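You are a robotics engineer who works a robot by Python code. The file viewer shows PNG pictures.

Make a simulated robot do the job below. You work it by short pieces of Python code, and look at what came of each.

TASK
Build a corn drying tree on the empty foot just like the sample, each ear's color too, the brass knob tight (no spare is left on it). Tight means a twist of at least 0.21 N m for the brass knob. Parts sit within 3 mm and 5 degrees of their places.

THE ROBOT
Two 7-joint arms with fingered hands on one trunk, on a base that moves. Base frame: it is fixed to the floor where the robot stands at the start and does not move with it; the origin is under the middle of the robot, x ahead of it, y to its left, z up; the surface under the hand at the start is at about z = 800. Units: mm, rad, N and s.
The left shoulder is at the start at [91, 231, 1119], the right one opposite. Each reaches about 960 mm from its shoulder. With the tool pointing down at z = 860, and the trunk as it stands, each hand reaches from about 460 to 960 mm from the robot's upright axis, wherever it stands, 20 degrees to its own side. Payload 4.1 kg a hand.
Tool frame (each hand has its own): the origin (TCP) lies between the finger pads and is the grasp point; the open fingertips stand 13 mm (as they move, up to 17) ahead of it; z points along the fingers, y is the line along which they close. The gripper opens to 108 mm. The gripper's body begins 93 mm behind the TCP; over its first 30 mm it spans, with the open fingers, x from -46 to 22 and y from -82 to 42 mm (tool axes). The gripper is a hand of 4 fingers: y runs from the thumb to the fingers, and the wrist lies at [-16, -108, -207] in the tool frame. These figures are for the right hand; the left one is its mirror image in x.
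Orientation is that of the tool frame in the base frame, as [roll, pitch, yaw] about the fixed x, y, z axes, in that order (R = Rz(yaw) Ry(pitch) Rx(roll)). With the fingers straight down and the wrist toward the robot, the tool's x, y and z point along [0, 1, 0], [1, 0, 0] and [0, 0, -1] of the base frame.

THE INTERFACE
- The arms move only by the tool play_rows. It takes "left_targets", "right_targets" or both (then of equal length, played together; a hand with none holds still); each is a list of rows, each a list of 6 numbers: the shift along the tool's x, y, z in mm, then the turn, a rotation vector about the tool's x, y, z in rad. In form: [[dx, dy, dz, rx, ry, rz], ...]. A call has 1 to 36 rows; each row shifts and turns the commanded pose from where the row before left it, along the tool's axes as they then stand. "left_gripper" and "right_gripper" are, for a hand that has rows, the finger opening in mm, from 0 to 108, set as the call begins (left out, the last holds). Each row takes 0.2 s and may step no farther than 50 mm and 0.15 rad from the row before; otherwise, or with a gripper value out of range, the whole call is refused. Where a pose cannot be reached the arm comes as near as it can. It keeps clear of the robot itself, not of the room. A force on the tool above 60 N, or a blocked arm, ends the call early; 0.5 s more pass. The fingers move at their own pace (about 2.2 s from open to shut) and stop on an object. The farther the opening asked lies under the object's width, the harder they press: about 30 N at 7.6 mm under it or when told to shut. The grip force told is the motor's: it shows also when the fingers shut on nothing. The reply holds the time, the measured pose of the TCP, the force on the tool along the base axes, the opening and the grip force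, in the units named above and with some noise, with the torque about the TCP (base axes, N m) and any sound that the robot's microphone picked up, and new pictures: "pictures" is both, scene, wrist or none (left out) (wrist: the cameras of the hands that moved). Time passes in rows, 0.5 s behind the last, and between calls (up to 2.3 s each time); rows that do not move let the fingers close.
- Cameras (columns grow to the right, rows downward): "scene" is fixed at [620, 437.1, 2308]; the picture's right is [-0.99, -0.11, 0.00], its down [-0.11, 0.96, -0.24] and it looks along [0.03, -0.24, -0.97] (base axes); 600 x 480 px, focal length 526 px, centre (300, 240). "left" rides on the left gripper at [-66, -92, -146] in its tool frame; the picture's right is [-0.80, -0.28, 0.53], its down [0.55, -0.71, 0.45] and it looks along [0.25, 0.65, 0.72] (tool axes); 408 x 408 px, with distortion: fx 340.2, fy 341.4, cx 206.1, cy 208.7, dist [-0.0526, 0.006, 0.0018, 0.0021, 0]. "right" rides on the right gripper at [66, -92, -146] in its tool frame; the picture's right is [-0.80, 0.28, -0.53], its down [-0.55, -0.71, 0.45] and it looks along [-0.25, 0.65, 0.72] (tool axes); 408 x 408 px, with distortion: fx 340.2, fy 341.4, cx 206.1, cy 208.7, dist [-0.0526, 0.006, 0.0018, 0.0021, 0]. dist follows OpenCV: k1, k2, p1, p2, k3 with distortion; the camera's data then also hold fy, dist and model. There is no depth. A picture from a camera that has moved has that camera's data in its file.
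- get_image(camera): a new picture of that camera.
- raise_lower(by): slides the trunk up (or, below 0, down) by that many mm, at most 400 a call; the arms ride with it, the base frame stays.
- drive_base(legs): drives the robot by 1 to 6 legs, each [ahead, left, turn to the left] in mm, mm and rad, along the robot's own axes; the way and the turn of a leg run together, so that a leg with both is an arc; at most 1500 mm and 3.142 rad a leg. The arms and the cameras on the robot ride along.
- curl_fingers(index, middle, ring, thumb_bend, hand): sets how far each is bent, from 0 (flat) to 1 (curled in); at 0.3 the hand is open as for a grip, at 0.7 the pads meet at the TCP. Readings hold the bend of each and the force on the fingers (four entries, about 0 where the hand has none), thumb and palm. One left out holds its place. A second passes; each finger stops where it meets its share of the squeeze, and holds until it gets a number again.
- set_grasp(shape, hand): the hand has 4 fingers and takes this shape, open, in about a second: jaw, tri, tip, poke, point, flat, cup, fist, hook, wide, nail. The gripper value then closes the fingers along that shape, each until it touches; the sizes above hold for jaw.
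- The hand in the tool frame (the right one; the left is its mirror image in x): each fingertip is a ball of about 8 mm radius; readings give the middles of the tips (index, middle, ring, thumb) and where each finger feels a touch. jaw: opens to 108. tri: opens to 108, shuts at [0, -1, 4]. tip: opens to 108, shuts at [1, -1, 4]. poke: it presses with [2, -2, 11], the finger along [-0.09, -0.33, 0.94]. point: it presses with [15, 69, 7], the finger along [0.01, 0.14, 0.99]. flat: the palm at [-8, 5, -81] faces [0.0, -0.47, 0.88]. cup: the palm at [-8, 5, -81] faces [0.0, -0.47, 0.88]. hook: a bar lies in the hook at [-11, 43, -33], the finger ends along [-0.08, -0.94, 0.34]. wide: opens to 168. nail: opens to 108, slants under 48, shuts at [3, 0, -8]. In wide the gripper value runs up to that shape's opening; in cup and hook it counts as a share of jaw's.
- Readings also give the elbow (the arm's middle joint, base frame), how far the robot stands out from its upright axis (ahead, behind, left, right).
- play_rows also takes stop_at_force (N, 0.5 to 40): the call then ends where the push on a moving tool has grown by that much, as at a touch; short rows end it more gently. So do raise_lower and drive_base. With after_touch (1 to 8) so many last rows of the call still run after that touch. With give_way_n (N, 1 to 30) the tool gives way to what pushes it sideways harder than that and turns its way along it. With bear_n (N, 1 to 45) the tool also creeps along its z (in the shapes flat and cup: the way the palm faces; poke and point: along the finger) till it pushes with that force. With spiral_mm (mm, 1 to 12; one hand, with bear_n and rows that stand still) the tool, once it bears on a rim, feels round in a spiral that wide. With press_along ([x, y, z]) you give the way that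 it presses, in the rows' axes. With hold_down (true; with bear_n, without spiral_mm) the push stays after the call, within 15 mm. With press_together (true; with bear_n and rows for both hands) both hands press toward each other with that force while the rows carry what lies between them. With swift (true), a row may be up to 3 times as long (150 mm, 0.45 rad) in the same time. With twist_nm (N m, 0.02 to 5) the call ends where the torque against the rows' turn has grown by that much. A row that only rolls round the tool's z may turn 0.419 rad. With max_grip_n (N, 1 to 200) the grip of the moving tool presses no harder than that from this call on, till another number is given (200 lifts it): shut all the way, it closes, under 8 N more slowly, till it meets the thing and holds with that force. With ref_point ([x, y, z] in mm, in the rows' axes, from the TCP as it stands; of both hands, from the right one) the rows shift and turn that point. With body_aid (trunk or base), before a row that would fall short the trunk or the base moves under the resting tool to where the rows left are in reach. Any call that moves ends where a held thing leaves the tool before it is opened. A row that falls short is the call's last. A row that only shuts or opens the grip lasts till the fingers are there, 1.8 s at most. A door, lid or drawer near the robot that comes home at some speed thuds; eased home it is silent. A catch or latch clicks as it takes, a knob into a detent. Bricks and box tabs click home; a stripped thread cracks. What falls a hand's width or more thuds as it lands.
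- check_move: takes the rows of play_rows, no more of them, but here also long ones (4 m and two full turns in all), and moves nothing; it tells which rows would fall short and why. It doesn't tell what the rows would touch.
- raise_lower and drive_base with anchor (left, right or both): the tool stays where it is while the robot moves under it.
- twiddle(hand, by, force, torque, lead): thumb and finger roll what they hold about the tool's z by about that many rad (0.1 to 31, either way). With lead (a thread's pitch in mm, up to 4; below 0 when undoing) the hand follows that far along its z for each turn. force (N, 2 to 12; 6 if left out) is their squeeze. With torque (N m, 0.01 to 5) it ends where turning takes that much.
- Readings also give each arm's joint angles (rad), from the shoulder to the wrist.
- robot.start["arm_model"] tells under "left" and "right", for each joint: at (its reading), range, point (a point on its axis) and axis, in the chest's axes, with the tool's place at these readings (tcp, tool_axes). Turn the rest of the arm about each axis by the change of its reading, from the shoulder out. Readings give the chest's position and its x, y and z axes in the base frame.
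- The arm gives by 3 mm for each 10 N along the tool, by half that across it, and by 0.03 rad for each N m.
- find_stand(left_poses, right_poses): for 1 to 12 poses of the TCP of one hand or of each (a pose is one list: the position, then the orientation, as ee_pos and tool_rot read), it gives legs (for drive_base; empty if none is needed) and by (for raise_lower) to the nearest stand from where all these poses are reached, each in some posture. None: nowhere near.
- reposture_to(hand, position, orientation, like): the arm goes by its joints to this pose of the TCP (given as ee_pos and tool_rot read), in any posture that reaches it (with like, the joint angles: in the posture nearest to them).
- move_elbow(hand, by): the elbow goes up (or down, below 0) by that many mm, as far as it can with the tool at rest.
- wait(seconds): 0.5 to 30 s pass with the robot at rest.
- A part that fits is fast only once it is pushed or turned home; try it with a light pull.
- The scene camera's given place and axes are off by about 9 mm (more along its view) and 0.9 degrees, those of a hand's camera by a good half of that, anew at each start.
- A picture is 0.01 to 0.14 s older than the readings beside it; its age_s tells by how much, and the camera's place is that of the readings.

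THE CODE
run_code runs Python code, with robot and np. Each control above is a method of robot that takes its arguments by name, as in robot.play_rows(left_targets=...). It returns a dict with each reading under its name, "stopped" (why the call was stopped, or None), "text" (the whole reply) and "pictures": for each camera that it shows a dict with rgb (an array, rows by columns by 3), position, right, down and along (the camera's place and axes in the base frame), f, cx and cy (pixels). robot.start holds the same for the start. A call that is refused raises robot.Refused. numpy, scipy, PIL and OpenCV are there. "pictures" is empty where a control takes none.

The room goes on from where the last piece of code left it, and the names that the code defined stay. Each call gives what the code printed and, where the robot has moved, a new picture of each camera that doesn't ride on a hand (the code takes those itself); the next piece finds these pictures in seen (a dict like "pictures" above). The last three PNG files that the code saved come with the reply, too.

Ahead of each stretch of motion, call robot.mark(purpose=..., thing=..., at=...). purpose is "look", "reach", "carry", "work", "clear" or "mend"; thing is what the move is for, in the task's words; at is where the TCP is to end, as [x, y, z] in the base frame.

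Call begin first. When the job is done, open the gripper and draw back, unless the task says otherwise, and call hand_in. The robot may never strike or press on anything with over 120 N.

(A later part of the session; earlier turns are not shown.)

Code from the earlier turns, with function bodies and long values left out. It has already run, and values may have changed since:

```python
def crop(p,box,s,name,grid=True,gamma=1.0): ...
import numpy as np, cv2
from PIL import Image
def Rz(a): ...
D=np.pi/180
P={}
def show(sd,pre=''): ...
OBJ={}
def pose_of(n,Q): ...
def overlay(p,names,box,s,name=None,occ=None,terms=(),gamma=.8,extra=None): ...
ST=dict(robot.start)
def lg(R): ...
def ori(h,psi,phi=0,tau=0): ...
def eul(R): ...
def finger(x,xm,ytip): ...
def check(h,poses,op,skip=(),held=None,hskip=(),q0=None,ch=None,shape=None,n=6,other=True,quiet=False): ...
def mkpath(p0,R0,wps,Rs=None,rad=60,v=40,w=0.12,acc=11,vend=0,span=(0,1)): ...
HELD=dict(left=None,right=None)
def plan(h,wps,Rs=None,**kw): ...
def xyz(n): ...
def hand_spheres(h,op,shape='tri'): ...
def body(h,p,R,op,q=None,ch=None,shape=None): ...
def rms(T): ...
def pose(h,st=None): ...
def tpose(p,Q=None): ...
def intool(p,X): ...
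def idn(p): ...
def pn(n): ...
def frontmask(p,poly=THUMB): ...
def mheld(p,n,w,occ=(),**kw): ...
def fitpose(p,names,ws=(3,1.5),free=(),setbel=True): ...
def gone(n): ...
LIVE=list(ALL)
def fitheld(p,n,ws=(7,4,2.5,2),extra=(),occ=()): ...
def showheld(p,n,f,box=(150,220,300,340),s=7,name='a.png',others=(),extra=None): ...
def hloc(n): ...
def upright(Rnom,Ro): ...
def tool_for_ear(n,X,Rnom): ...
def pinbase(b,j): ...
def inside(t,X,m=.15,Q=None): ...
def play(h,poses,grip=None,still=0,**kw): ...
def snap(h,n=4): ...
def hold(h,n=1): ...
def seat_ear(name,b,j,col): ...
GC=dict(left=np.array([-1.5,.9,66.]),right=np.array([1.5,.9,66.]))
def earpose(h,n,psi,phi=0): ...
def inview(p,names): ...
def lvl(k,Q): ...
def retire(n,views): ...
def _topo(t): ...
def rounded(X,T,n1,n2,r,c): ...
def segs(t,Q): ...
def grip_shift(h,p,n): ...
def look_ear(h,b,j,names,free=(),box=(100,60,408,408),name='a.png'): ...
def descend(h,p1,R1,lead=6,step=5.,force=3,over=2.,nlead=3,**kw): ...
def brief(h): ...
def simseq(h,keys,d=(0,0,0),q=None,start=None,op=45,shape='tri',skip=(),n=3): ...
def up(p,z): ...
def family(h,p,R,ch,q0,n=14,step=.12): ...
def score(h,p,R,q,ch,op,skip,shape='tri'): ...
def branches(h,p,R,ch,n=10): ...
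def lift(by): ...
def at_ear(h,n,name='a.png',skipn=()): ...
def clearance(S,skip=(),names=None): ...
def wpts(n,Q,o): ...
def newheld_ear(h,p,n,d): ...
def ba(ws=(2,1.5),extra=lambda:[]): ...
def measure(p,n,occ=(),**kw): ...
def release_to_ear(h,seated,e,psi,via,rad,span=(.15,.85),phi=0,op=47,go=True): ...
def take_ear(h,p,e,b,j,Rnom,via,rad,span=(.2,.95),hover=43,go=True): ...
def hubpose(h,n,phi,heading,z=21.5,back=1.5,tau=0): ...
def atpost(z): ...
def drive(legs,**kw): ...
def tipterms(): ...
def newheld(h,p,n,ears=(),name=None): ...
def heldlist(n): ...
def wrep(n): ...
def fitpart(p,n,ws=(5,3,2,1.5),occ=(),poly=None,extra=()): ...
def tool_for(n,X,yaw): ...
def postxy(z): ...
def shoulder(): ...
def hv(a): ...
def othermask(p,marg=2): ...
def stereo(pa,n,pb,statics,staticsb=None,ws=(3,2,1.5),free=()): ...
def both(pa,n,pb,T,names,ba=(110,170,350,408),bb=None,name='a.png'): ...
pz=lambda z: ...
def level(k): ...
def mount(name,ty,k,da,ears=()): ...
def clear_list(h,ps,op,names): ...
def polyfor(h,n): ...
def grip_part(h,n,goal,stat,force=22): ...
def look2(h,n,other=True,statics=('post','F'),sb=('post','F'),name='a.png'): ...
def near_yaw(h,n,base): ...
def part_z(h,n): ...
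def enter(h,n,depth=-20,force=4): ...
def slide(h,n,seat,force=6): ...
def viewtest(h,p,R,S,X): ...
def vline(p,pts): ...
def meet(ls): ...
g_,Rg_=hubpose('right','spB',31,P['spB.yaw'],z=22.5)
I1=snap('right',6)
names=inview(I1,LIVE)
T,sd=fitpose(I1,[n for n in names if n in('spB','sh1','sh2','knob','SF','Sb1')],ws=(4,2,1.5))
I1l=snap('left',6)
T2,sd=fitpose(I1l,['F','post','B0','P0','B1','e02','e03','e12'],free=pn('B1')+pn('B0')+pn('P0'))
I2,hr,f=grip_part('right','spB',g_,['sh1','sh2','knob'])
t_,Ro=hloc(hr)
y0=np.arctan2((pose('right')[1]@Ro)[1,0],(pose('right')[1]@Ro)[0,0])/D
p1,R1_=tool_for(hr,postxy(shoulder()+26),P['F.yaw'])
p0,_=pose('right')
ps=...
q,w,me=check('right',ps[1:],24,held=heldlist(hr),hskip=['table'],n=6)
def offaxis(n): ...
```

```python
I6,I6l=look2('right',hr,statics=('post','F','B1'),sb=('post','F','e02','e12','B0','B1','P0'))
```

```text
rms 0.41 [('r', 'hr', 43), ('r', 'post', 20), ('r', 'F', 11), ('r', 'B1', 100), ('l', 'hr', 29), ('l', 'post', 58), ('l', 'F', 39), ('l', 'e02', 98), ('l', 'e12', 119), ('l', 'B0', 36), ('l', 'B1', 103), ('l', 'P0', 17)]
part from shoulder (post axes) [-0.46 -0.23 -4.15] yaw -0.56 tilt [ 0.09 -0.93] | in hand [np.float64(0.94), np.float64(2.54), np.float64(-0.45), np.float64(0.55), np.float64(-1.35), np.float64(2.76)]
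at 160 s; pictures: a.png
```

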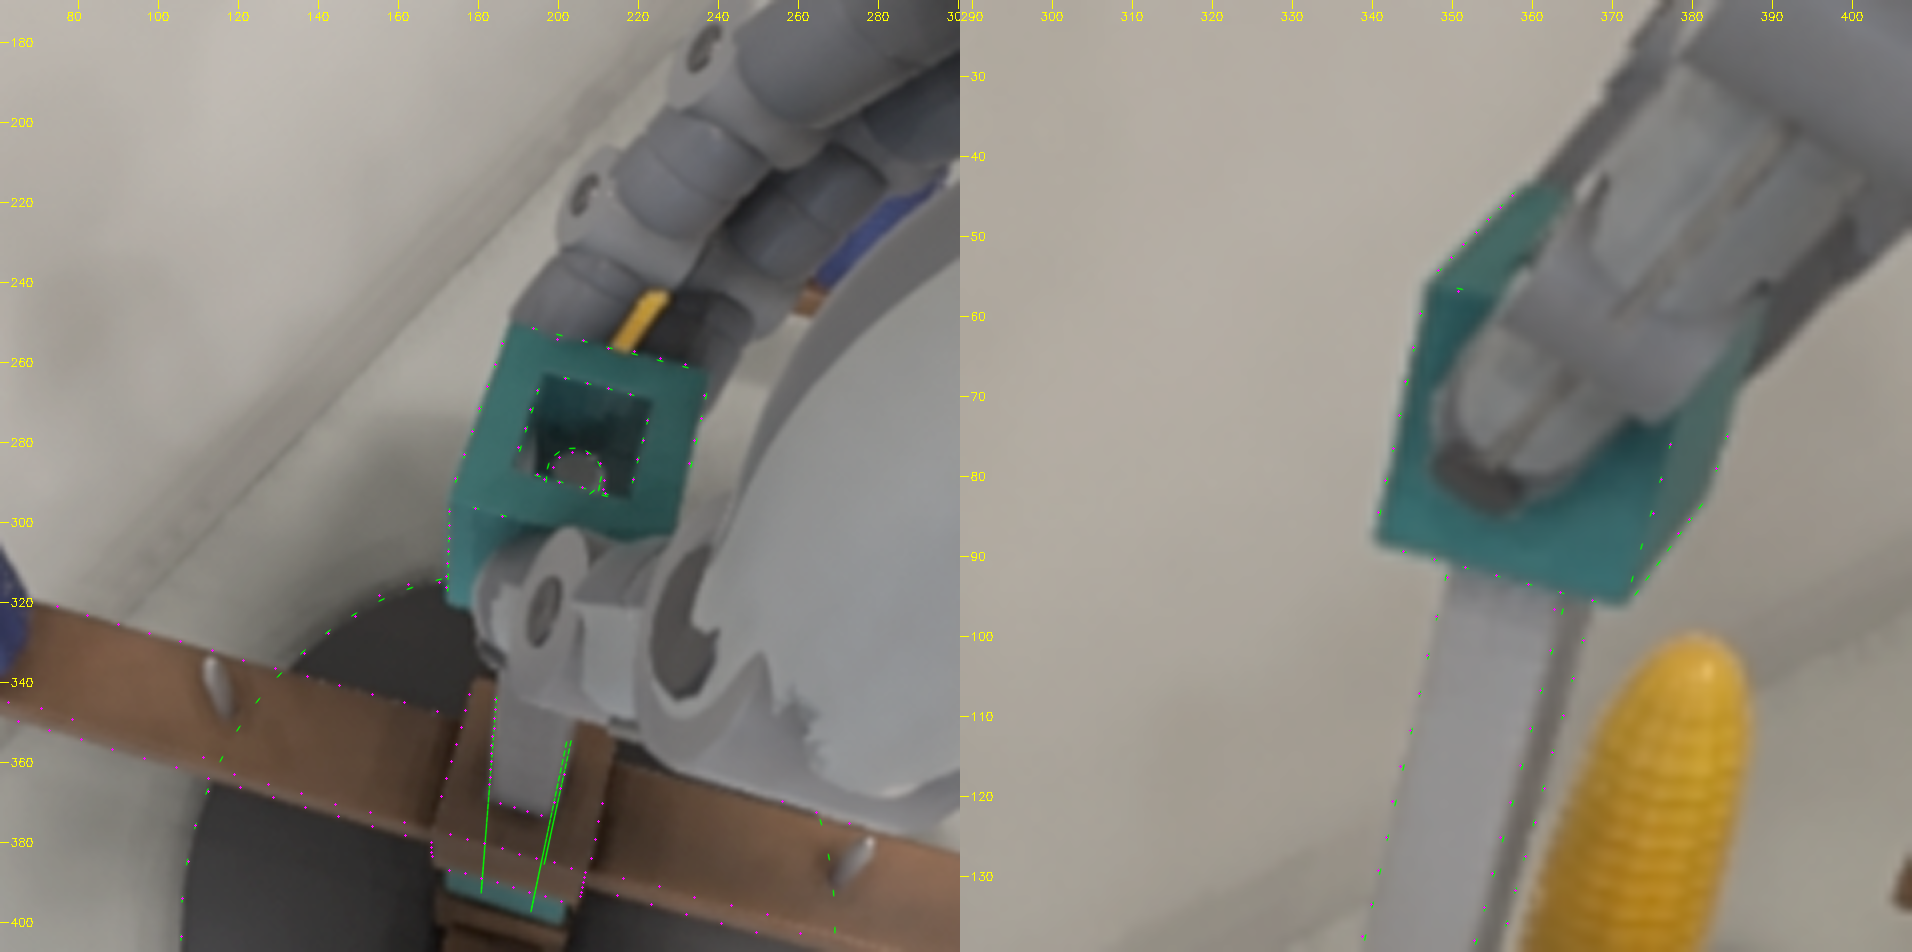

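```python
import inspect
import types
out=[]
for k,v in list(globals().items()):
    if isinstance(v,types.FunctionType) and v.__globals__ is globals():
        try: s=str(inspect.signature(v))
        except: s='?'
        if len(s)>200: s=s[:200]
        out.append(k+s)
print('\n'.join(out))
print(LIVE); print(HELD)
print([k for k in ST.keys()])
```

```text
grab(c, n=1)
crop(p, box, s, name, grid=True, gamma=1.0)
camR(p)
ray(p, u, v)
onz(p, u, v, z)
proj(p, X)
tri(obs)
RV(v)
Rz(a)
Ry(a)
Rx(a)
rpy(r)
setp(n, v, s=None)
cam(p, Q=None)
pj(p, X, Q=None, oR=None)
solve(terms, free, iters=8, fs=1.5, verbose=False)
show(sd, pre='')
opose(n, Q)
pose_of(n, Q)
rect(a, b, z, x0=0)
vert(a, b, z0, z1)
segs(t, Q)
profile(t, Q)
pins(t, Q)
cylsil(c, x, y, r, z0, z1, n)
circ(r, z, n, x=0)
local_pts(t, Q, c, sharp=False)
inside(t, X, m=0.15, Q=None)
wpts(n, Q, o)
visible(p, n, occ)
feat(p)
measure(p, n, occ=(), **kw)
ptterm(p, fn, u, v, sig=0.6)
lp(n, fn)
overlay(p, names, box, s, name=None, occ=None, terms=(), gamma=0.8, extra=None)
addobj(n, t, x, y, yaw=None, on='table', z=None, s=15)
lvl(k, Q)
mk(k, dz, da)
fe(Q, k=3, j=1)
top(Q)
stp(Q)
endc(sx, sy, L)
polymask(p, polys)
terms_for(views, w=2.0, **kw)
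chest(st=None)
fk(h, q, ch=None)
lg(R)
ik(h, p, R, q0, ch=None, it=60, qn=None, marg=0.03)
ori(h, psi, phi=0, tau=0)
pose(h, st=None)
sols(h, p, R, ch=None, n=14)
rep(name, h, p, psi, phi, tau=0, d=(0, 0, 0))
eul(R)
fs(h, p, psi, phi, tau=0)
upd(r)
brief(h)
chain(pts, r0, r1=None, step=7.0)
finger(x, xm, ytip)
hand_spheres(h, op, shape='tri')
sbox(X, c, hf)
scyl(X, x, r, z0, z1)
sdf(t, X)
clearance(S, skip=(), names=None)
arm_spheres(pts, ax)
held_spheres(held)
body(h, p, R, op, q=None, ch=None, shape=None)
check(h, poses, op, skip=(), held=None, hskip=(), q0=None, ch=None, shape=None, n=6, other=True, quiet=False)
mkpath(p0, R0, wps, Rs=None, rad=60, v=40, w=0.12, acc=11, vend=0, span=(0, 1))
torows(p0, R0, poses)
plan(h, wps, Rs=None, **kw)
play(h, poses, grip=None, still=0, **kw)
snap(h, n=4)
xyz(n)
drawS(p, S, box, s)
handmask(p, marg=3)
tipterm(p, k, a0, a1, w=3.0, sig=0.5)
rms(T)
tipterms()
_snap(h, n=3, free=True)
fing(h)
intool(p, X)
g(p)
shift(a, b, box)
meas(h, st=None)
mix(a, b, k)
setcam(p, tcp)
fromcam(p)
tpose(p, Q=None)
idn(p)
pn(n)
addheld(name, ty, p, t, R, st=(1.5, 1.5, 1.5), sr=(2, 2, 2), pivot=(0, 0, 0))
frontmask(p, poly=array([[  0, 150],
       [100, 183],
       [141, 211],
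       [157, 240],
       [164, 258],
       [172, 272],
       [186, 284],
       [197, 284],
       [203, 281],
       [219, 284],
 
mheld(p, n, w, occ=(), **kw)
fitheld(p, n, ws=(7, 4, 2.5, 2), extra=(), occ=())
fitpose(p, names, ws=(3, 1.5), free=(), setbel=True)
gone(n)
f(Q)
showheld(p, n, f, box=(150, 220, 300, 340), s=7, name='a.png', others=(), extra=None)
hloc(n)
upright(Rnom, Ro)
tool_for_ear(n, X, Rnom)
pinbase(b, j)
heldlist(n)
descend(h, p1, R1, lead=6, step=5.0, force=3, over=2.0, nlead=3, **kw)
_segs(t, Q)
_inside(t, X, m=0.15, Q=None)
hold(h, n=1)
seat_ear(name, b, j, col)
earpose(h, n, psi, phi=0)
inview(p, names)
_setp(n, v, s=None)
retire(n, views)
ba(ws=(2, 1.5), extra=<function <lambda> at 0x7fdeb3d0fe20>)
_topo(t)
rounded(X, T, n1, n2, r, c)
_lp0(t, Q, c)
grip_shift(h, p, n)
newheld_ear(h, p, n, d)
look_ear(h, b, j, names, free=(), box=(100, 60, 408, 408), name='a.png')
simseq(h, keys, d=(0, 0, 0), q=None, start=None, op=45, shape='tri', skip=(), n=3)
up(p, z)
family(h, p, R, ch, q0, n=14, step=0.12)
score(h, p, R, q, ch, op, skip, shape='tri')
branches(h, p, R, ch, n=10)
lift(by)
at_ear(h, n, name='a.png', skipn=())
_clear(S, skip=(), names=None)
take_ear(h, p, e, b, j, Rnom, via, rad, span=(0.2, 0.95), hover=43, go=True)
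_keep(t, Q, c, sharp=False)
_measure(p, n, occ=(), w=2.0, thr=3.0, sig=0.35, sep=2.6, kinds=(0, 1, 2, 3, 4))
release_to_ear(h, seated, e, psi, via, rad, span=(0.15, 0.85), phi=0, op=47, go=True)
hubpose(h, n, phi, heading, z=21.5, back=1.5, tau=0)
atpost(z)
drive(legs, **kw)
_tt()
_tt2()
newheld(h, p, n, ears=(), name=None)
fitpart(p, n, ws=(5, 3, 2, 1.5), occ=(), poly=None, extra=())
wrep(n)
tool_for(n, X, yaw)
postxy(z)
shoulder()
hv(a)
othermask(p, marg=2)
stereo(pa, n, pb, statics, staticsb=None, ws=(3, 2, 1.5), free=())
both(pa, n, pb, T, names, ba=(110, 170, 350, 408), bb=None, name='a.png')
pz(z)
level(k)
mount(name, ty, k, da, ears=())
clear_list(h, ps, op, names)
polyfor(h, n)
grip_part(h, n, goal, stat, force=22)
look2(h, n, other=True, statics=('post', 'F'), sb=('post', 'F'), name='a.png')
near_yaw(h, n, base)
part_z(h, n)
enter(h, n, depth=-20, force=4)
slide(h, n, seat, force=6)
viewtest(h, p, R, S, X)
vline(p, pts)
meet(ls)
offaxis(n)
['sh1', 'sh2', 'spA', 'F', 'post', 'SF', 'Sb0', 'Ss0', 'Se00', 'Se01', 'Se02', 'Se03', 'Sb1', 'Ss1', 'Se10', 'Se11', 'Se12', 'Se13', 'Sb2', 'Ss2', 'Se20', 'Se21', 'Sb3', 'Se30', 'Se31', 'f0', 'f3', 'f4', 'f5', 'n1', 'n2', 'n3', 'n4', 'n5', 'n6', 'RK', 'knob', 'Sk', 'B0', 'e02', 'e03', 'P0', 'B1', 'e12', 'e13']
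{'left': None, 'right': [('sp', array([-10.41,  -2.48,  20.82]), array([[ 0.86, -0.03,  0.51],
       [-0.03, -1.  , -0.  ],
       [ 0.51, -0.02, -0.86]]))]}
['stopped', 'text', 'time_s', 'left_ee_pos', 'left_tool_rot', 'left_ft_force', 'left_wrist_torque', 'left_opening', 'left_grasp_force', 'left_shape', 'left_bend', 'left_finger forces', 'left_fingertips', 'left_joint angles', 'left_elbow', 'right_ee_pos', 'right_tool_rot', 'right_ft_force', 'right_wrist_torque', 'right_opening', 'right_grasp_force', 'right_shape', 'right_bend', 'right_finger forces', 'right_fingertips', 'right_joint angles', 'right_elbow', 'trunk travel left (down, up)', 'robot x, y, heading', 'stands out', 'chest position', 'chest axes', 'pictures', 'arm_model', "left joints allow a turn about the tool's z of", 'left_mean force', 'left_touch', 'right_mean force', 'stopped in row 10 (left hand)', 'stopped in row 11 (left hand)', "right joints allow a turn about the tool's z of", 'right_touch', 'stopped in row 9 (left hand)', 'stopped in row 14 (left hand)', 'stopped in row 18 (left hand)', 'stopped in row 5 (right hand)']
at 160 s; pictures: none, as the robot has not moved
```

```python
import dis
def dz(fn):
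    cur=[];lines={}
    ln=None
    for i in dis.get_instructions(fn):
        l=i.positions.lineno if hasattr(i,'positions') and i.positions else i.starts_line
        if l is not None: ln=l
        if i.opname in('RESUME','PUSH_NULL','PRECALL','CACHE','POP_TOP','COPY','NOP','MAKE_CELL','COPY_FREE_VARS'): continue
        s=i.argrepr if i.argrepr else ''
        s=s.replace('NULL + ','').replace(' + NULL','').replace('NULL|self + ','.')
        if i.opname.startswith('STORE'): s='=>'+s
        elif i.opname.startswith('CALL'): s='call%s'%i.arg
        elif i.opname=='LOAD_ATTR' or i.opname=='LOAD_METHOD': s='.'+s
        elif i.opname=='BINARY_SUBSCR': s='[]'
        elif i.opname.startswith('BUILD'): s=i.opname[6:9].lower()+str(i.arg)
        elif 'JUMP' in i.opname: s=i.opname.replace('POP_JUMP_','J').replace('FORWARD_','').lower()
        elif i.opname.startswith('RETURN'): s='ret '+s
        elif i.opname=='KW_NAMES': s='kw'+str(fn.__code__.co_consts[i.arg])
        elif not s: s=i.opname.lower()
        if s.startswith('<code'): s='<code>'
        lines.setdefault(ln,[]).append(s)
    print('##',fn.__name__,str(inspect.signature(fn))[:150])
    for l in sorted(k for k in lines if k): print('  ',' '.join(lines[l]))
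for fn in (enter,slide,mount,part_z,tool_for,play,plan,descend): dz(fn)
```

```text
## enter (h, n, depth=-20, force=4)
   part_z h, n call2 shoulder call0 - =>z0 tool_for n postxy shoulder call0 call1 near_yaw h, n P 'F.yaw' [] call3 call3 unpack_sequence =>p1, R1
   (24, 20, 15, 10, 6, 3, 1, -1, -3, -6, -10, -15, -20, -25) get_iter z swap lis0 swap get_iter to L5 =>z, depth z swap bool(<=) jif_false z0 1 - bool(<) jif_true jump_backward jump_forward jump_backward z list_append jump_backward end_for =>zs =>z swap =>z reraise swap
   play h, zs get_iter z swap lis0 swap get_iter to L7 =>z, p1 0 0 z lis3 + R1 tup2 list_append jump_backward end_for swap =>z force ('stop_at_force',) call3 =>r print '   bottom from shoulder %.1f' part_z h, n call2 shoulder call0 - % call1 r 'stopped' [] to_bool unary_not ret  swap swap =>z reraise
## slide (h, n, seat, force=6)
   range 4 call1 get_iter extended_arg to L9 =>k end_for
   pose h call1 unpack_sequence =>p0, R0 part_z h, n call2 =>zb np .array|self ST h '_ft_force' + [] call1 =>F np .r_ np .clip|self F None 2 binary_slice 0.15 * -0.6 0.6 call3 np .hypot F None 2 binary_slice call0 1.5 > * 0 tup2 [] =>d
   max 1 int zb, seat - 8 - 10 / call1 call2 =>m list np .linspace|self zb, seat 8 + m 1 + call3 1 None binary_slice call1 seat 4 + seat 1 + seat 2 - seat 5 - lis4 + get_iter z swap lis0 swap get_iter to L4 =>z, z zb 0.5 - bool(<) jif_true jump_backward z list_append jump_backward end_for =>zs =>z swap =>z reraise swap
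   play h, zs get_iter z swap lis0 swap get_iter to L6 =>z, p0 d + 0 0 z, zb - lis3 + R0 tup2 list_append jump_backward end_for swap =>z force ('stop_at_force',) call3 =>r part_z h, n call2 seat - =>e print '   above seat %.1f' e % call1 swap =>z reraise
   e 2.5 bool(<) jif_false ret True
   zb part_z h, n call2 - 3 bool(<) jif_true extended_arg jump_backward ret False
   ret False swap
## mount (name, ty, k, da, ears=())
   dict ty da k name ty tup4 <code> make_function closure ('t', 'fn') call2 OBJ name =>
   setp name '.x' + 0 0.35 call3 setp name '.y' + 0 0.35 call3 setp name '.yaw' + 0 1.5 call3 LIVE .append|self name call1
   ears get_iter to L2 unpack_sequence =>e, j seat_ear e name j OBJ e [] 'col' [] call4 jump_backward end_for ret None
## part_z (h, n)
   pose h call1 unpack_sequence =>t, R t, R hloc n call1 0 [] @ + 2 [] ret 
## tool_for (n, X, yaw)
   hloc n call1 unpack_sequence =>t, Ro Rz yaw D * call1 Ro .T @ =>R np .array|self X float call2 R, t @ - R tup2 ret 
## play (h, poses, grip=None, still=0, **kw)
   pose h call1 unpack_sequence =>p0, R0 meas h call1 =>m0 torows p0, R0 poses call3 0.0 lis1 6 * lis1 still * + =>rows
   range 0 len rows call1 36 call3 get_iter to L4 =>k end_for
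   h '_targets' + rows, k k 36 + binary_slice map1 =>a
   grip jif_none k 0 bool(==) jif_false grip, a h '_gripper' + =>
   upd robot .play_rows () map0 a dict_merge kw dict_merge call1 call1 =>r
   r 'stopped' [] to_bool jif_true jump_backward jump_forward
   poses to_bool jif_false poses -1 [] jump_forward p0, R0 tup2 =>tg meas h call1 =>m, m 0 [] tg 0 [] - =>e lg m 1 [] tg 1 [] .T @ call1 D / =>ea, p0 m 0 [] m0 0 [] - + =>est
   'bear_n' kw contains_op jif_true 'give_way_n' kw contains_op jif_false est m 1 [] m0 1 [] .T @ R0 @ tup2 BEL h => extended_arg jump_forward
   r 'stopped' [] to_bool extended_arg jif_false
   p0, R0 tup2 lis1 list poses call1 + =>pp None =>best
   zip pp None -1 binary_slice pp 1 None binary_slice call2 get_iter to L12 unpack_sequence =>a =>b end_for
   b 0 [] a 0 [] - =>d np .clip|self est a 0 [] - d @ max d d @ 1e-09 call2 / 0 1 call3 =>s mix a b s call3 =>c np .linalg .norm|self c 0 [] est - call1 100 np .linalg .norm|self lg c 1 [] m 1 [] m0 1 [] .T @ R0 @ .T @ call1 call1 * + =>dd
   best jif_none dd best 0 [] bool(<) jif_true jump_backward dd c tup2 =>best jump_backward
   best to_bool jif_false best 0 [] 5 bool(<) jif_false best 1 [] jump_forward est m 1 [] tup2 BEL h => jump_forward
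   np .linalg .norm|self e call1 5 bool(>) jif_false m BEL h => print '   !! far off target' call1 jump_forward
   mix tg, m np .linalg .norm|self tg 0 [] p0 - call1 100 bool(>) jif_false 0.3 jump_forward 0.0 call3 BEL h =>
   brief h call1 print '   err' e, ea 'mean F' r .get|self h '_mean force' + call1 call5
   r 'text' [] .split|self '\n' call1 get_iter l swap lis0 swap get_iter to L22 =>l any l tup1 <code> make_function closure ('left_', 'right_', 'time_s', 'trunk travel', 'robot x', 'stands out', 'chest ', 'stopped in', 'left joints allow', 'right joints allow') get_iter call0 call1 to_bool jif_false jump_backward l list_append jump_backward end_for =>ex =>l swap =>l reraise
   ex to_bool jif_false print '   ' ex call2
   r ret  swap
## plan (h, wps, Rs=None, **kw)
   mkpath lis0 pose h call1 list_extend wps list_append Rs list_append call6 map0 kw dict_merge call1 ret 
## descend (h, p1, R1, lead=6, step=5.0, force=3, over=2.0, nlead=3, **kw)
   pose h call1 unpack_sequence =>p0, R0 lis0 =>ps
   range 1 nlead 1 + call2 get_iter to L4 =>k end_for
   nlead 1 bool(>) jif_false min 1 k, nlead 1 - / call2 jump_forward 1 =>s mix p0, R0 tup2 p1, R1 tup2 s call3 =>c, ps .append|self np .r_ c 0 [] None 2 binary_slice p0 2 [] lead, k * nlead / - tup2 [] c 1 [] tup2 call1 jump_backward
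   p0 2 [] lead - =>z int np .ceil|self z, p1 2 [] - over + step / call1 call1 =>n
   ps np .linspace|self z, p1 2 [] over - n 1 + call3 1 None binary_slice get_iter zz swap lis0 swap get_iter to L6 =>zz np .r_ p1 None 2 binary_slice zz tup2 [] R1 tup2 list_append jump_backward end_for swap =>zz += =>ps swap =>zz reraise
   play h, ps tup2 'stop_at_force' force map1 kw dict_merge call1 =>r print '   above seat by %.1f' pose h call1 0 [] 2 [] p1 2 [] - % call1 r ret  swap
at 160 s; pictures: none, as the robot has not moved
```

```python
seat=level(1)+28
robot.mark(purpose='carry',thing='spacer',at=list(map(float,tool_for(hr,postxy(seat),21.4)[0])))
ok=enter('right',hr,force=5)
print(ok)
if ok or part_z('right',hr)-shoulder()<-15:
    print(slide('right',hr,seat))
pic=snap('right'); 
crop(pic,(0,0,408,408),2,'a.png',grid=False)
```

```text
t=161.2 stop=None right: pos=[ 852.8 -178.8 1024.1] rpy=[179.5 -29.2  19.4] F=[0.1, 1.1, 0.6] T=[0.05, -0.01, -0.04] open=21.7 grip=21.8 elbow=[502.2, -346.5, 1327.3] chestz=1188.8
   err [1.73 2.79 2.4 ] [-0.04 -0.09  0.23] mean F None
   bottom from shoulder -20.0
True
t=166.3 stop=stopped in row 12 (right hand): the force on the tool change right: pos=[ 853.1 -180.3  929.2] rpy=[179.5 -29.2  19.3] F=[-0.1, 0.2, 0.8] T=[-0.01, 0.0, 0.0] open=22.2 grip=21.9 elbow=[522.9, -340.6, 1273.7] chestz=1188.7
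   err [2.03 1.29 6.06] [-0.04 -0.09  0.18] mean F None
   above seat -1.3
True
at 166 s; pictures: scene, a.png
```

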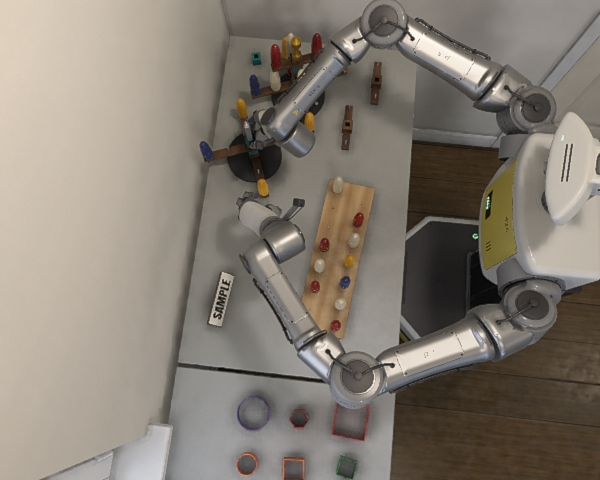

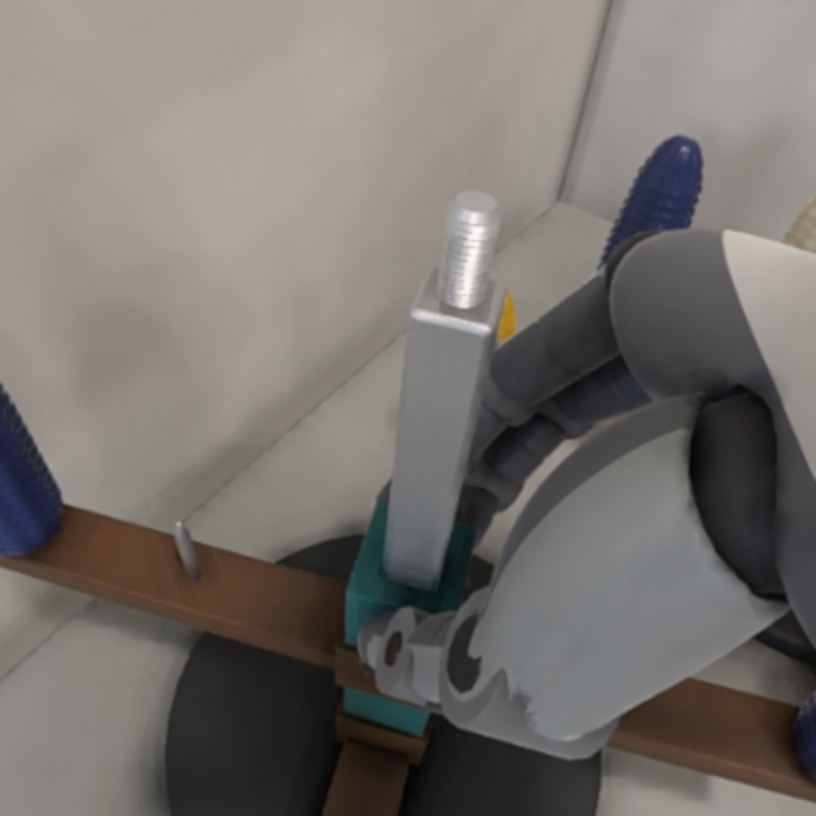

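```python
for fn in (earpose,at_ear,take_ear,look_ear,tool_for_ear,upright,release_to_ear,newheld_ear,grip_shift,seat_ear,ori,hv,heldlist,hloc,gone,pinbase): dz(fn)
```

```text
## earpose (h, n, psi, phi=0)
   ori h, psi phi call3 =>R ori h, psi 0 call3 =>R0 GC h [] =>g
   xyz n call1 0 0 g 2 [] 4 - lis3 + R np .array|self g 0 [] g 1 [] 4 lis3 call1 @ - R tup2 ret 
## at_ear (h, n, name='a.png', skipn=())
   snap h call1 =>p inview p LIVE call2 get_iter x swap lis0 swap get_iter to L3 =>x, x ('knob', 'Sk') tuple skipn call1 + contains_op jif_true jump_backward x list_append jump_backward end_for =>names =>x swap =>x reraise
   fitpose p, names (4, 2.5, 1.5) ('ws',) call3 unpack_sequence =>T, sd show sd call1 print 'rms %.2f' rms T call1 % 'ear in tool' intool p xyz n call1 call2 intool p xyz n call1 lis0 (0, 0, 62) list_extend + call2 call4
   overlay p, names (0, 0, 408, 408) 2 name, T ('terms',) call6 p ret  swap
## take_ear (h, p, e, b, j, Rnom, via, rad, span=(0.2, 0.95), hover=43, go=True)
   tpose p call1 BEL h => grip_shift h, p e call3 =>d newheld_ear h, p e, d call4 =>n pose h call1 unpack_sequence =>p0, Rc p0, Rc d @ + =>pc
   tool_for_ear n pinbase b, j call2 0 0 hover lis3 + Rnom call3 unpack_sequence =>p1 =>R1
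   mkpath pc, Rc via pc p1 call2 p1 lis1 + R1 rad, span 9 ('rad', 'span', 'acc') call7 =>ps
   check h ps 1 None binary_slice 22 heldlist n call1 'RK' lis1 ('held', 'hskip') call5 unpack_sequence =>q =>w =>me
   go to_bool jif_false w 0 [] 1 [] 0 [] 4 bool(<) jif_true me 1 bool(>) jif_false LIVE .append|self e call1 print 'NOT MOVED' call1 ret None
   OBJ n [] 'col' [] =>col
   robot .mark|self 'reach' col ' ear' + pc .round|self call0 .tolist|self call0 ('purpose', 'thing', 'at') call3
   play h, pc Rc tup2 lis1 0 6 12 ('grip', 'still', 'max_grip_n') call5
   ST h '_grasp_force' + [] 5 bool(<) jif_false play h lis0 2 ('still',) call3
   robot .mark|self 'carry' col ' ear' + p1 0 0 hover lis3 - .round|self call0 .tolist|self call0 ('purpose', 'thing', 'at') call3
   play h ps call2 fing h call1 n ret 
## look_ear (h, b, j, names, free=(), box=(100, 60, 408, 408), name='a.png')
   'h' h 0 [] + =>n snap h call1 =>p LIVE n lis1 + p 'occ' =>
   fitheld p, n call2 unpack_sequence =>f, sd hloc n call1 unpack_sequence =>t, Ro Ro None None sli2 2 tup2 [] =>a abs pose h call1 1 [] (2, 2) [] call1 0.99 bool(>) jif_false np .cross|self lis0 (0, 0, -1.0) list_extend a call2 D / .tolist|self call0 jump_forward TILT h [] TILT h =>
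   fitpose p, names free ('free',) call3 unpack_sequence =>T, sd2 show sd2 call1
   print 'in hand' t 'tilt' np .cross|self lis0 (0, 0, -1.0) list_extend a call2 D / 'rms %.2f %.2f' rms f lis1 call1 rms T call1 tup2 % len f .q call1 '| ear bottom - pin base' xyz n call1 pinbase b, j call2 - 'tilt' pose_of n P call2 1 [] None 2 sli2 2 tup2 [] D / call10
   h 'right' bool(==) jif_false 411 box 2 [] - 3 - box 1 [] 411 box 0 [] - box 3 [] tup4 =>box
   showheld p, n T, f lis1 + box 3 name, names ('others',) call7 p ret 
## tool_for_ear (n, X, Rnom)
   hloc n call1 unpack_sequence =>t, Ro upright Rnom, Ro call2 =>R np .array|self X call1 R, t @ - R tup2 ret 
## upright (Rnom, Ro)
   Rnom, Ro None None sli2 2 tup2 [] @ =>a np .cross|self a lis0 (0, 0, 1.0) list_extend call2 =>v np .linalg .norm|self v call1 =>s RV v max s 1e-09 call2 / np .arcsin|self s call1 * call1 Rnom @ ret 
## release_to_ear (h, seated, e, psi, via, rad, span=(0.15, 0.85), phi=0, op=47, go=True)
   earpose h e psi, phi call4 unpack_sequence =>pg, Rg pose h call1 unpack_sequence =>p0, R0
   plan h, via p0, pg call2 pg lis1 + Rg, rad span ('rad', 'span') call5 =>ps
   check h, ps op e seated lis2 ('skip',) call4 unpack_sequence =>q =>w =>me
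   ps get_iter p R swap lis0 swap get_iter to L4 unpack_sequence =>p =>R min p tup1 <code> make_function closure seated e tup2 get_iter call0 call1 150 bool(<) jif_false min e seated tup2 <code> make_function closure clearance body h p R op call4 0 [] seated e lis2 ('names',) call2 .items|self call0 get_iter call0 call1 jump_forward 99 list_append jump_backward end_for =>c =>p =>R print '   own ears' np .round|self c call1 .astype|self int call1 .tolist|self call0 call2 swap =>R =>p reraise
   go to_bool jif_false w 0 [] 1 [] 0 [] 4 bool(<) jif_true me 1 bool(>) jif_true min c call1 1 bool(<) jif_false print 'NOT MOVED' call1 ret None
   robot .mark|self 'clear' OBJ seated [] 'col' [] ' ear' + via p0, pg call2 0 [] .round|self call0 .tolist|self call0 ('purpose', 'thing', 'at') call3
   play h lis0 op 1 ('grip', 'still') call4
   robot .mark|self 'reach' OBJ e [] 'col' [] ' ear' + pg .round|self call0 .tolist|self call0 ('purpose', 'thing', 'at') call3
   play h, ps call2 at_ear h e call2 ret  swap
## newheld_ear (h, p, n, d)
   tpose p call1 unpack_sequence =>tt, Rt Rt .T xyz n call1 tt - @ d - =>t, Rt .T =>Ro, t Ro lis0 (0, 0, 62) list_extend @ + =>pv, h 'left' bool(==) jif_false -1 jump_forward 1 =>sx
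   RV np .array|self 1.2 sx 0.2 * 0 lis3 call1 D * call1 =>dR, dR Ro @ =>Ro, pv sx 0.7 * 0 0 lis3 + =>pv 'h' h 0 [] + =>m
   addheld m 'ear' p, pv Ro lis0 (0, 0, 62) list_extend @ - Ro (0.7, 0.7, 0.3) (3, 3, 1) (0, 0, 62) ('st', 'sr', 'pivot') call8 gone n call1 True OBJ m [] 'dr' => OBJ n [] 'col' [] OBJ m [] 'col' => setp m '.dr' + 0 0.4 call3 m ret 
## grip_shift (h, p, n)
   intool p xyz n call1 lis0 (0, 0, 62) list_extend + call2 =>t np .array|self t 0 [] GC h [] 0 [] - t 1 [] GC h [] 1 [] - 0 lis3 call1 ret 
## seat_ear (name, b, j, col)
   dict 'ear' b j tup2 <code> make_function closure col ('t', 'fn', 'col') call3 OBJ name => LIVE .append|self name call1 ret None
## ori (h, psi, phi=0, tau=0)
   h 'right' bool(==) jif_false Rz psi D * call1 Ry phi unary_negative D * call1 @ Rx np .pi call1 @ jump_forward Rz psi D * np .pi + call1 Ry phi D * call1 @ Rx np .pi call1 @ =>R
   R Rx tau D * call1 @ ret 
## hv (a)
   np .array|self np .cos|self a D * call1 np .sin|self a D * call1 0 lis3 call1 ret 
## heldlist (n)
   hloc n call1 unpack_sequence =>t, R OBJ n [] 't' [] t, R tup3 lis1 =>L
   OBJ n [] .get|self 'ears' lis0 call2 get_iter to L2 unpack_sequence =>e, j L .append|self 'ear' t, R np .array|self pins OBJ n [] 't' [] P call2 j [] 0 P 'bar.at' [] lis3 call1 @ + R tup3 call1 jump_backward end_for
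   L ret 
## hloc (n)
   OBJ n [] 'loc' [] P call1 ret 
## gone (n)
   n LIVE contains_op jif_false LIVE .remove|self n call1 ret None ret None
## pinbase (b, j)
   pose_of b P call2 unpack_sequence =>t, R t, R np .array|self pins OBJ b [] 't' [] P call2 j [] 0 P 'bar.at' [] lis3 call1 @ + ret
at 166 s; pictures: none, as the robot has not moved
```

```python
for fn in (check,mkpath,simseq,clear_list,body,score,branches,viewtest,snap,fitpose,grip_part,look2,drive,lift,hand_spheres,finger): dz(fn)
```

```text
rd
   sorted worst .items|self call0 <code> make_function ('key',) call2 None n binary_slice =>w
   print '  ' name '9s' format_with_spec ' err ' me '4.1f' format_with_spec ' margin ' jm '.2f' format_with_spec ' q ' np .round|self q 1 call2 format_simple ' elbow ' np .round|self pts 3 [] call1 format_simple ' ymin ' min ey call1 '.0f' format_with_spec ' |' str13 ', ' .join|self <code> make_function w get_iter call0 call1 call2 ps -1 [] unpack_sequence =>p0, R0 extended_arg jump_backward
   q, p0 R0 tup2 tup2 ret 
## clear_list (h, ps, op, names)
   map0 =>out
   names get_iter to L4 =>n end_for ret None
   pose_of n P call2 unpack_sequence =>t, R lis0 =>v
   ps get_iter to L3 unpack_sequence =>p, Rr body h, p Rr, op call4 unpack_sequence =>S, _ v .append|self int sdf OBJ n [] 't' [] S None None sli2 None 3 sli2 tup2 [] t - R @ call2 S None None sli2 3 tup2 [] - .min|self call0 call1 call1 jump_backward end_for
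   print '   ' n, v call3 jump_backward
## body (h, p, R, op, q=None, ch=None, shape=None)
   hand_spheres h, op shape to_bool jif_true ST h '_shape' + [] call3 unpack_sequence =>S, nf S .copy|self call0 =>S, S None None sli2 None 3 sli2 tup2 [] R .T @ p + S None None sli2 None 3 sli2 tup2 =>
   q jif_none fk h, q ch call3 =>f np .vstack|self S arm_spheres f 2 [] f 3 [] call2 lis2 call1 =>S
   S, nf tup2 ret 
## score (h, p, R, q, ch, op, skip, shape='tri')
   body h, p R, op q, ch shape call7 unpack_sequence =>S, nf clearance S, skip call2 =>c c .pop|self 'table' call1 min c c tup1 <code> make_function closure ('key',) call2 =>k int np .argmin|self c k [] call1 call1 =>j len hand_spheres h, op shape call3 0 [] call1 =>nh
   c k [] .min|self call0 k, j nf bool(<) jif_false 'fing' tup3 ret  j, nh bool(<) jif_false 'hand' tup3 ret  'arm' tup3 ret 
## branches (h, p, R, ch, n=10)
   lis0 =>out AM h [] 'rg' [] =>rg
   range n call1 get_iter to L5 =>k end_for
   np .r_ 1.1 1.0 -1.1 1.0 rng .uniform|self -2.6 2.6 call2 rng .uniform|self -1.6 1.6 call2 rng .uniform|self -2.8 2.8 call2 tup7 [] np .r_ rng .normal|self 0 0.3 4 call3 0 0 0 tup4 [] + =>q0
   ik h, p R, q0 ch 50 ('it',) call6 unpack_sequence =>q =>e, a =>_
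   e 1 bool(<) jif_true jump_backward a 0.01 bool(<) jif_true jump_backward all q tup1 <code> make_function closure out get_iter call0 call1 to_bool jif_true jump_backward out .append|self q call1 jump_backward
   out ret 
## viewtest (h, p, R, S, X)
   dict h 340.2 341.4 206.1 208.7 L0 'dist' [] ('cam', 'f', 'fy', 'cx', 'cy', 'dist') call6 =>v setcam v np .array|self p float call2 R tup2 call2 pj v, X call2 0 [] =>uv cam v call1 0 [] =>o, X o - np .linalg .norm|self X, o - call1 / =>d np .clip|self S None None sli2 None 3 sli2 tup2 [] o - d @ 0 np .linalg .norm|self X, o - call1 30 - call3 =>s
   uv .round|self call0 round np .linalg .norm|self X, o - call1 call1 round np .linalg .norm|self o, d s None None sli2 None tup2 [] * + S None None sli2 None 3 sli2 tup2 [] - 1 ('axis',) call2 S None None sli2 3 tup2 [] - .min|self call0 call1 tup3 ret 
## snap (h, n=4)
   grab h, n call2 =>p 'i%d' len IMG call1 % p 'id' => p IMG p 'id' [] =>
   h 'scene' bool(!=) jif_false
   setcam p mix BEL h [] fromcam p call1 0.25 call3 call2 ST h '_opening' + [] p 'op' => np .array|self ST h '_fingertips' + [] call1 p 'tips' => ST h '_shape' + [] p 'shape' =>
   ('tx', 'ty', 'tz') get_iter to L2 =>k setp p 'id' [] '.' + k + 0 0.8 call3 jump_backward end_for
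   ('rx', 'ry', 'rz') get_iter to L4 =>k setp p 'id' [] '.' + k + 0 0.2 call3 jump_backward end_for
   handmask p call1
   list LIVE call1 p 'occ' =>
   p ret 
## fitpose (p, names, ws=(3, 1.5), free=(), setbel=True)
   ws get_iter to L2 =>w end_for
   terms_for p, names tup2 lis1 w call2 =>T solve T idn p call1 list free call1 + 5 ('iters',) call3 =>sd jump_backward
   setbel to_bool jif_false tpose p call1 BEL p 'cam' [] =>
   T sd tup2 ret 
## grip_part (h, n, goal, stat, force=22)
   play h, goal pose h call1 1 [] tup2 lis1 0 7 force ('grip', 'still', 'max_grip_n') call5 fing h call1
   snap h 5 call2 =>p
   stat to_bool jif_false fitpose p, stat (2, 1.5) ('ws',) call3
   wrep n call1 =>was newheld h, p n call3 =>m (0, 0.4) PRI m '.z' + => fitpart p, m polyfor h, m call2 ('poly',) call3 unpack_sequence =>f, sd print 'was' was '\nnow' wrep m call1 'rms %.2f' rms f lis1 call1 % len f .q call1 call6 heldlist m call1 HELD h => p, m f tup3 ret 
## look2 (h, n, other=True, statics=('post', 'F'), sb=('post', 'F'), name='a.png')
   h 'right' bool(==) jif_false 'left' jump_forward 'right' =>o HELD get_iter hh x e j swap lis0 swap get_iter to L9 =>hh HELD hh [] jif_not_none jump_backward 'h' hh 0 [] + lis1 OBJ 'h' hh 0 [] + [] .get|self 'ears' lis0 call2 get_iter e j swap lis0 swap get_iter to L6 unpack_sequence =>e, j e list_append jump_backward end_for swap =>j =>e + get_iter get_iter to L8 =>x, x list_append jump_backward end_for jump_backward end_for =>ex =>e =>x =>hh =>j swap =>j =>e reraise swap swap =>j =>e =>x =>hh reraise swap
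   snap h 6 call2 =>pa LIVE n lis1 + OBJ n [] .get|self 'ears' lis0 call2 get_iter e j swap lis0 swap get_iter to L11 unpack_sequence =>e, j e list_append jump_backward end_for swap =>j =>e + pa 'occ' => frontmask pa polyfor h, n call2 call2 pa 'front' => None =>pb swap =>j =>e reraise
   other to_bool jif_false snap o 8 call2 =>pb LIVE ex + pb 'occ' => othermask pb call1
   stereo pa, n pb list statics call1 list sb call1 call5 unpack_sequence =>T, sd h 'left' bool(==) jif_false (110, 170, 350, 408) jump_forward (61, 170, 301, 408) =>bx
   both pa, n pb, T 'post' 'F' lis2 bx name ('ba', 'name') call7 pa, pb tup2 ret  swap
## drive (legs, **kw)
   BEL get_iter h swap map0 swap get_iter to L2 =>h, h meas h call1 map_add jump_backward end_for =>m =>h upd robot .drive_base () 'legs' legs map1 kw dict_merge call1 call1 =>r swap =>h reraise
   BEL get_iter to L4 =>h meas h call1 BEL h => brief h call1 jump_backward end_for
   print r 'robot x, y, heading' [] r 'stands out' [] r 'stopped' [] call3 r ret  swap
## lift (by)
   BEL get_iter h swap map0 swap get_iter to L2 =>h, h meas h call1 0 [] map_add jump_backward end_for =>m =>h ST 'chest position' [] 2 [] =>z0 upd robot .raise_lower|self by ('by',) call1 call1 =>r swap =>h reraise
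   BEL get_iter to L4 =>h end_for
   meas h call1 0 [] m, h [] - =>d BEL h [] 0 [] np .array|self d 0 [] 0.5 * d 1 [] 0.5 * d 2 [] lis3 call1 + BEL h [] 1 [] tup2 BEL h => brief h call1 jump_backward
   r ret  swap
## hand_spheres (h, op, shape='tri')
   op 2 / 8 + =>y
   finger 9.5 13 y call3 =>S
   S, shape 'tip' bool(!=) jif_false finger -10 -8 y call3 jump_forward chain lis0 ((-8, 33, -70), (-9, 34, -29), (-10, 9, -32), (-10, -7, -57)) list_extend 10 8 call3 += =>S
   S, shape 'jaw' bool(==) jif_false finger -28 -28 y call3 jump_forward chain lis0 ((-28, 30, -70), (-28, 34, -29), (-28, 9, -32), (-28, -7, -57)) list_extend 10 8 call3 += =>S
   op 108 / =>k, S chain 2 -36 6 k * - -55 tup3 -2 k * -28 27 k * - -22 tup3 1 8 k * - y unary_negative 3 tup3 lis3 14 8 call3 += =>S len S call1 =>nf
   S chain (2, -28, -92) 2 -36 6 k * - -60 tup3 lis2 22 16 call3 += =>S
   (6, -10, -29) get_iter to L6 =>x, S chain x 24 -80 tup3 x -12 -100 tup3 x 0.7 * 5 - -48 -125 tup3 lis3 19 24 12 call4 += =>S jump_backward end_for
   S chain (-16, -55, -137) (-16, -80, -170) lis2 34 36 12 call4 (-16, -108, -207, 42) lis1 + += =>S
   S (66, -92, -146, 12) (70, -101, -156, 20) lis2 chain (66, -100, -158) (10, -90, -178) lis2 12 call2 + += =>S
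   np .array|self S float call2 =>S
   h 'left' bool(==) jif_false S None None sli2 0 tup2 [] -1 *= swap swap =>
   S, nf tup2 ret 
## finger (x, xm, ytip)
   np .array|self 33.0 -70.0 lis2 call1 =>m np .arctan2|self ytip 33 - 74 call2 np .arctan2|self 28 74 call2 - =>a np .cos|self a call1 np .sin|self a call1 swap =>c =>s c m s tup3 <code> make_function closure =>rot
   rot (33, 25) call1 rot (36, 52) call1 =>d, p
   chain xm 33 -70 tup3 x, xm + 2 / lis1 p list_extend call6 x lis1 d list_extend call6 x, ytip 4 tup3 lis4 11 8 call3 ret
at 166 s; pictures: none, as the robot has not moved
```

```python
for fn in (check,mkpath,simseq): dz(fn)
print(GC); print(xyz('f0'),xyz('f3'),xyz('f4'),xyz('f5'),xyz('n1'),xyz('n2'),xyz('n5'),xyz('n6'))
print(ST['right_joint angles'],ST['left_joint angles'],ST['chest position'],ST['robot x, y, heading'],ST['trunk travel left (down, up)'])
print([pinbase('B0',j) for j in range(4)],[pinbase('B1',j) for j in range(4)])
```

```text
2 tup2 [] pose oh call1 1 [] .T @ pose oh call1 0 [] + Hs None None sli2 None 3 sli2 tup2 => np .vstack|self O Hs lis2 call1 =>O
   held_spheres held call1 =>Hs
   enumerate poses call1 get_iter extended_arg to L22 unpack_sequence =>i unpack_sequence =>p =>R end_for
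   ik h p R q, ch 25 ('it',) call6 unpack_sequence =>q =>e =>a =>pts max me e call2 =>me, els .append|self pts 3 [] call1
   body h p R np .ndim|self op call1 to_bool jif_false op i [] jump_forward op q, ch shape call7 unpack_sequence =>S =>nf clearance S skip call2 =>c len hand_spheres h 50 shape to_bool jif_true ST h '_shape' + [] call3 0 [] call1 =>nh
   S =>A
   len Hs call1 to_bool jif_false
   Hs .copy|self call0 =>Hw Hs None None sli2 None 3 sli2 tup2 [] R .T @ p + Hw None None sli2 None 3 sli2 tup2 => np .vstack|self S Hw lis2 call1 =>A
   clearance Hw tuple skip call1 tuple hskip call1 + call2 .items|self call0 get_iter to L12 unpack_sequence =>k =>v end_for
   k hskip contains_op jif_true jump_backward v c 'held/' k + => jump_backward
   other to_bool jif_false np .linalg .norm|self A None None sli2 None None 3 sli2 tup3 [] O None None None sli2 None 3 sli2 tup3 [] - 2 ('axis',) call2 A None None sli2 None 3 tup3 [] - O None None None sli2 3 tup3 [] - .min|self 1 call1 c 'otherarm' =>
   c .items|self call0 get_iter to L21 unpack_sequence =>k =>v end_for extended_arg jump_backward
   int np .argmin|self v call1 call1 =>j k .startswith|self 'held' call1 to_bool jif_false '' jump_forward j nf bool(<) jif_false 'fing' jump_forward j nh bool(<) jif_false 'hand' jump_forward 'arm' =>part
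   k worst contains_op jif_true v j [] worst k [] 0 [] bool(<) jif_true jump_backward v j [] i part tup3 worst k => jump_backward
   sorted worst .items|self call0 <code> make_function ('key',) call2 None n binary_slice =>w
   quiet to_bool jif_true print len poses call1 format_simple ' rows, ikerr ' me '.1f' format_with_spec ', q_end ' np .round|self q 1 call2 format_simple ', elbow ' np .round|self els -1 [] call1 format_simple ' |' str8 ', ' .join|self <code> make_function w get_iter call0 call1 call2
   q w me tup3 ret 
## mkpath (p0, R0, wps, Rs=None, rad=60, v=40, w=0.12, acc=11, vend=0, span=(0, 1))
   np .array|self p0 float call2 lis1 wps get_iter x swap lis0 swap get_iter to L2 =>x np .array|self x float call2 list_append jump_backward end_for swap =>x + =>W, W 0 [] lis1 =>pts 0 lis1 =>key swap =>x reraise swap
   range 1 len W call1 1 - call2 get_iter extended_arg to L13 =>i end_for
   W, i 1 - [] W, i [] - W, i 1 + [] W, i [] - =>b =>a np .linalg .norm|self a call1 np .linalg .norm|self b call1 =>lb =>la np .ndim|self rad call1 to_bool jif_false rad, i 1 - [] jump_forward rad =>rr
   min rr la i 1 bool(>) jif_false 0.5 jump_forward 0.95 * call2 =>ra min rr lb i len W call1 2 - bool(<) jif_false 0.5 jump_forward 0.95 * call2 =>rb W, i [] a la / ra * + W, i [] b lb / rb * + =>B =>A
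   enumerate np .linspace|self 0 1 13 call3 call1 get_iter to L12 unpack_sequence =>k =>t end_for extended_arg jump_backward
   pts .append|self 1 t - 2 ** A * 2 t * 1 t - * W, i [] * + t t * B * + call1
   k 6 bool(==) jif_true jump_backward key .append|self len pts call1 1 - call1 jump_backward
   pts .append|self W -1 [] call1 key .append|self len pts call1 1 - call1 np .array|self pts call1 =>pts np .r_ 0 np .cumsum|self np .linalg .norm|self np .diff|self pts 0 ('axis',) call2 1 ('axis',) call2 1e-06 + call1 tup2 [] =>L
   np .linspace|self 0 1 401 call3 =>u np .stack|self range 3 call1 get_iter k swap lis0 swap get_iter to L15 =>k np .interp|self u L -1 [] * L pts None None sli2 k tup2 [] call3 list_append jump_backward end_for swap =>k 1 call2 =>X swap =>k reraise swap
   Rs jif_not_none R0 =>Rs
   isinstance Rs list call2 to_bool jif_false 0 R0 tup2 lis1 enumerate Rs call1 get_iter i R swap lis0 swap get_iter to L19 unpack_sequence =>i =>R R jif_not_none jump_backward L key, i 1 + [] [] L -1 [] / R tup2 list_append jump_backward end_for swap =>R =>i + =>ks jump_forward swap =>R =>i reraise swap
   0 R0 tup2 span 0 [] 1e-09 + R0 tup2 span 1 [] Rs tup2 lis3 =>ks
   ks -1 [] 0 [] 1 bool(<) jif_false ks .append|self 1 ks -1 [] 1 [] tup2 call1
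   ks tup1 <code> make_function closure =>Rat
   u get_iter s swap lis0 swap get_iter to L24 =>s Rat s call1 list_append jump_backward end_for =>Rr =>s swap =>s reraise swap
   np .array|self range 400 call1 get_iter i swap lis0 swap get_iter to L26 =>i max np .linalg .norm|self X i 1 + [] X i [] - call1 np .linalg .norm|self lg Rr i 1 + [] Rr i [] .T @ call1 call1 v * w / call2 list_append jump_backward end_for swap =>i call1 1e-09 + =>ds np .r_ 0 np .cumsum|self ds call1 tup2 [] =>Sx swap =>i reraise swap
   np .minimum|self v np .minimum|self np .sqrt|self 2 acc * Sx * 1 + call1 np .sqrt|self 2 acc * Sx -1 [] Sx - * 1 + vend 2 ** + call1 call2 call2 =>vv np .r_ 0 np .cumsum|self ds vv 1 None binary_slice vv None -1 binary_slice + 2 / / call1 tup2 [] =>Tt
   max 1 int np .ceil|self Tt -1 [] call1 call1 call2 =>n np .interp|self np .arange|self 1 n 1 + call2 n / Tt -1 [] * Tt u call3 =>uu
   uu get_iter s k swap lis0 swap get_iter to L30 =>s np .array|self range 3 call1 get_iter k swap lis0 swap get_iter to L29 =>k np .interp|self s u X None None sli2 k tup2 [] call3 list_append jump_backward end_for swap =>k call1 Rat s call1 tup2 list_append jump_backward end_for swap =>k =>s ret  swap swap =>k reraise swap swap =>k =>s reraise
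## simseq (h, keys, d=(0, 0, 0), q=None, start=None, op=45, shape='tri', skip=(), n=3)
   chest call0 unpack_sequence =>c, Rc c np .array|self d float call2 + Rc tup2 =>ch np .array|self q jif_not_none ST h '_joint angles' + [] jump_forward q call1 =>q, start jif_not_none pose h call1 jump_forward start unpack_sequence =>p0, R0
   start jif_not_none p0 np .array|self d float call2 + =>p0
   keys get_iter extended_arg to L15 unpack_sequence =>name, wps =>R end_for
   mkpath p0, R0 wps R call4 =>ps lis0 =>ey 0 =>me map0 =>worst 9 =>jm
   ps get_iter extended_arg to L14 unpack_sequence =>p =>Rr end_for
   ik h p Rr q, ch 25 ('it',) call6 unpack_sequence =>q =>e =>a =>pts ey .append|self pts 3 [] 1 [] call1 max me e a 100 * call3 =>me body h p Rr op, q ch, shape call7 unpack_sequence =>S =>nf len hand_spheres h, op shape call3 0 [] call1 =>nh
   min jm q AM h [] 'rg' [] None None sli2 0 tup2 [] - .min|self call0 AM h [] 'rg' [] None None sli2 1 tup2 [] q - .min|self call0 call3 =>jm
   clearance S skip call2 .items|self call0 get_iter to L13 unpack_sequence =>k =>v end_for extended_arg jump_backward
   int np .argmin|self v call1 call1 =>j
   k worst contains_op jif_true v j [] worst k [] 0 [] bool(<) jif_true jump_backward v j [] j nf bool(<) jif_false 'fing' jump_forward j nh bool(<) jif_false 'hand' jump_forward 'arm' tup2 worst k => jump_backward
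   sorted worst .items|self call0 <code> make_function ('key',) call2 None n binary_slice =>w
   print '  ' name '9s' format_with_spec ' err ' me '4.1f' format_with_spec ' margin ' jm '.2f' format_with_spec ' q ' np .round|self q 1 call2 format_simple ' elbow ' np .round|self pts 3 [] call1 format_simple ' ymin ' min ey call1 '.0f' format_with_spec ' |' str13 ', ' .join|self <code> make_function w get_iter call0 call1 call2 ps -1 [] unpack_sequence =>p0, R0 extended_arg jump_backward
   q, p0 R0 tup2 tup2 ret 
{'left': array([-1.5,  0.9, 66. ]), 'right': array([ 1.5,  0.9, 66. ])}
[588.41 -91.88 814.42] [611.37  91.87 814.42] [619.44 153.54 814.42] [626.82 214.8  814.42] [520.49   8.94 814.42] [528.46  70.57 814.42] [551.79 254.42 814.42] [559.47 316.07 814.42]
[1.63, 0.833, -1.789, 1.456, -2.162, 1.253, -0.55] [1.51, 0.843, -1.426, 1.464, -1.559, 0.653, -2.288] [92.4, 50.8, 1188.7] [80.9, 49.1, 0.002] [-696.0, 244.0]
[array([ 828.15, -115.62,  830.11]), array([ 877.45, -242.28,  830.11]), array([805.69, -57.93, 830.11]), array([ 899.91, -299.97,  830.11])] [array([ 915.28, -154.06,  888.11]), array([ 788.68, -203.52,  888.11]), array([ 972.94, -131.53,  888.11]), array([ 731.02, -226.05,  888.11])]
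at 166 s; pictures: none, as the robot has not moved
```

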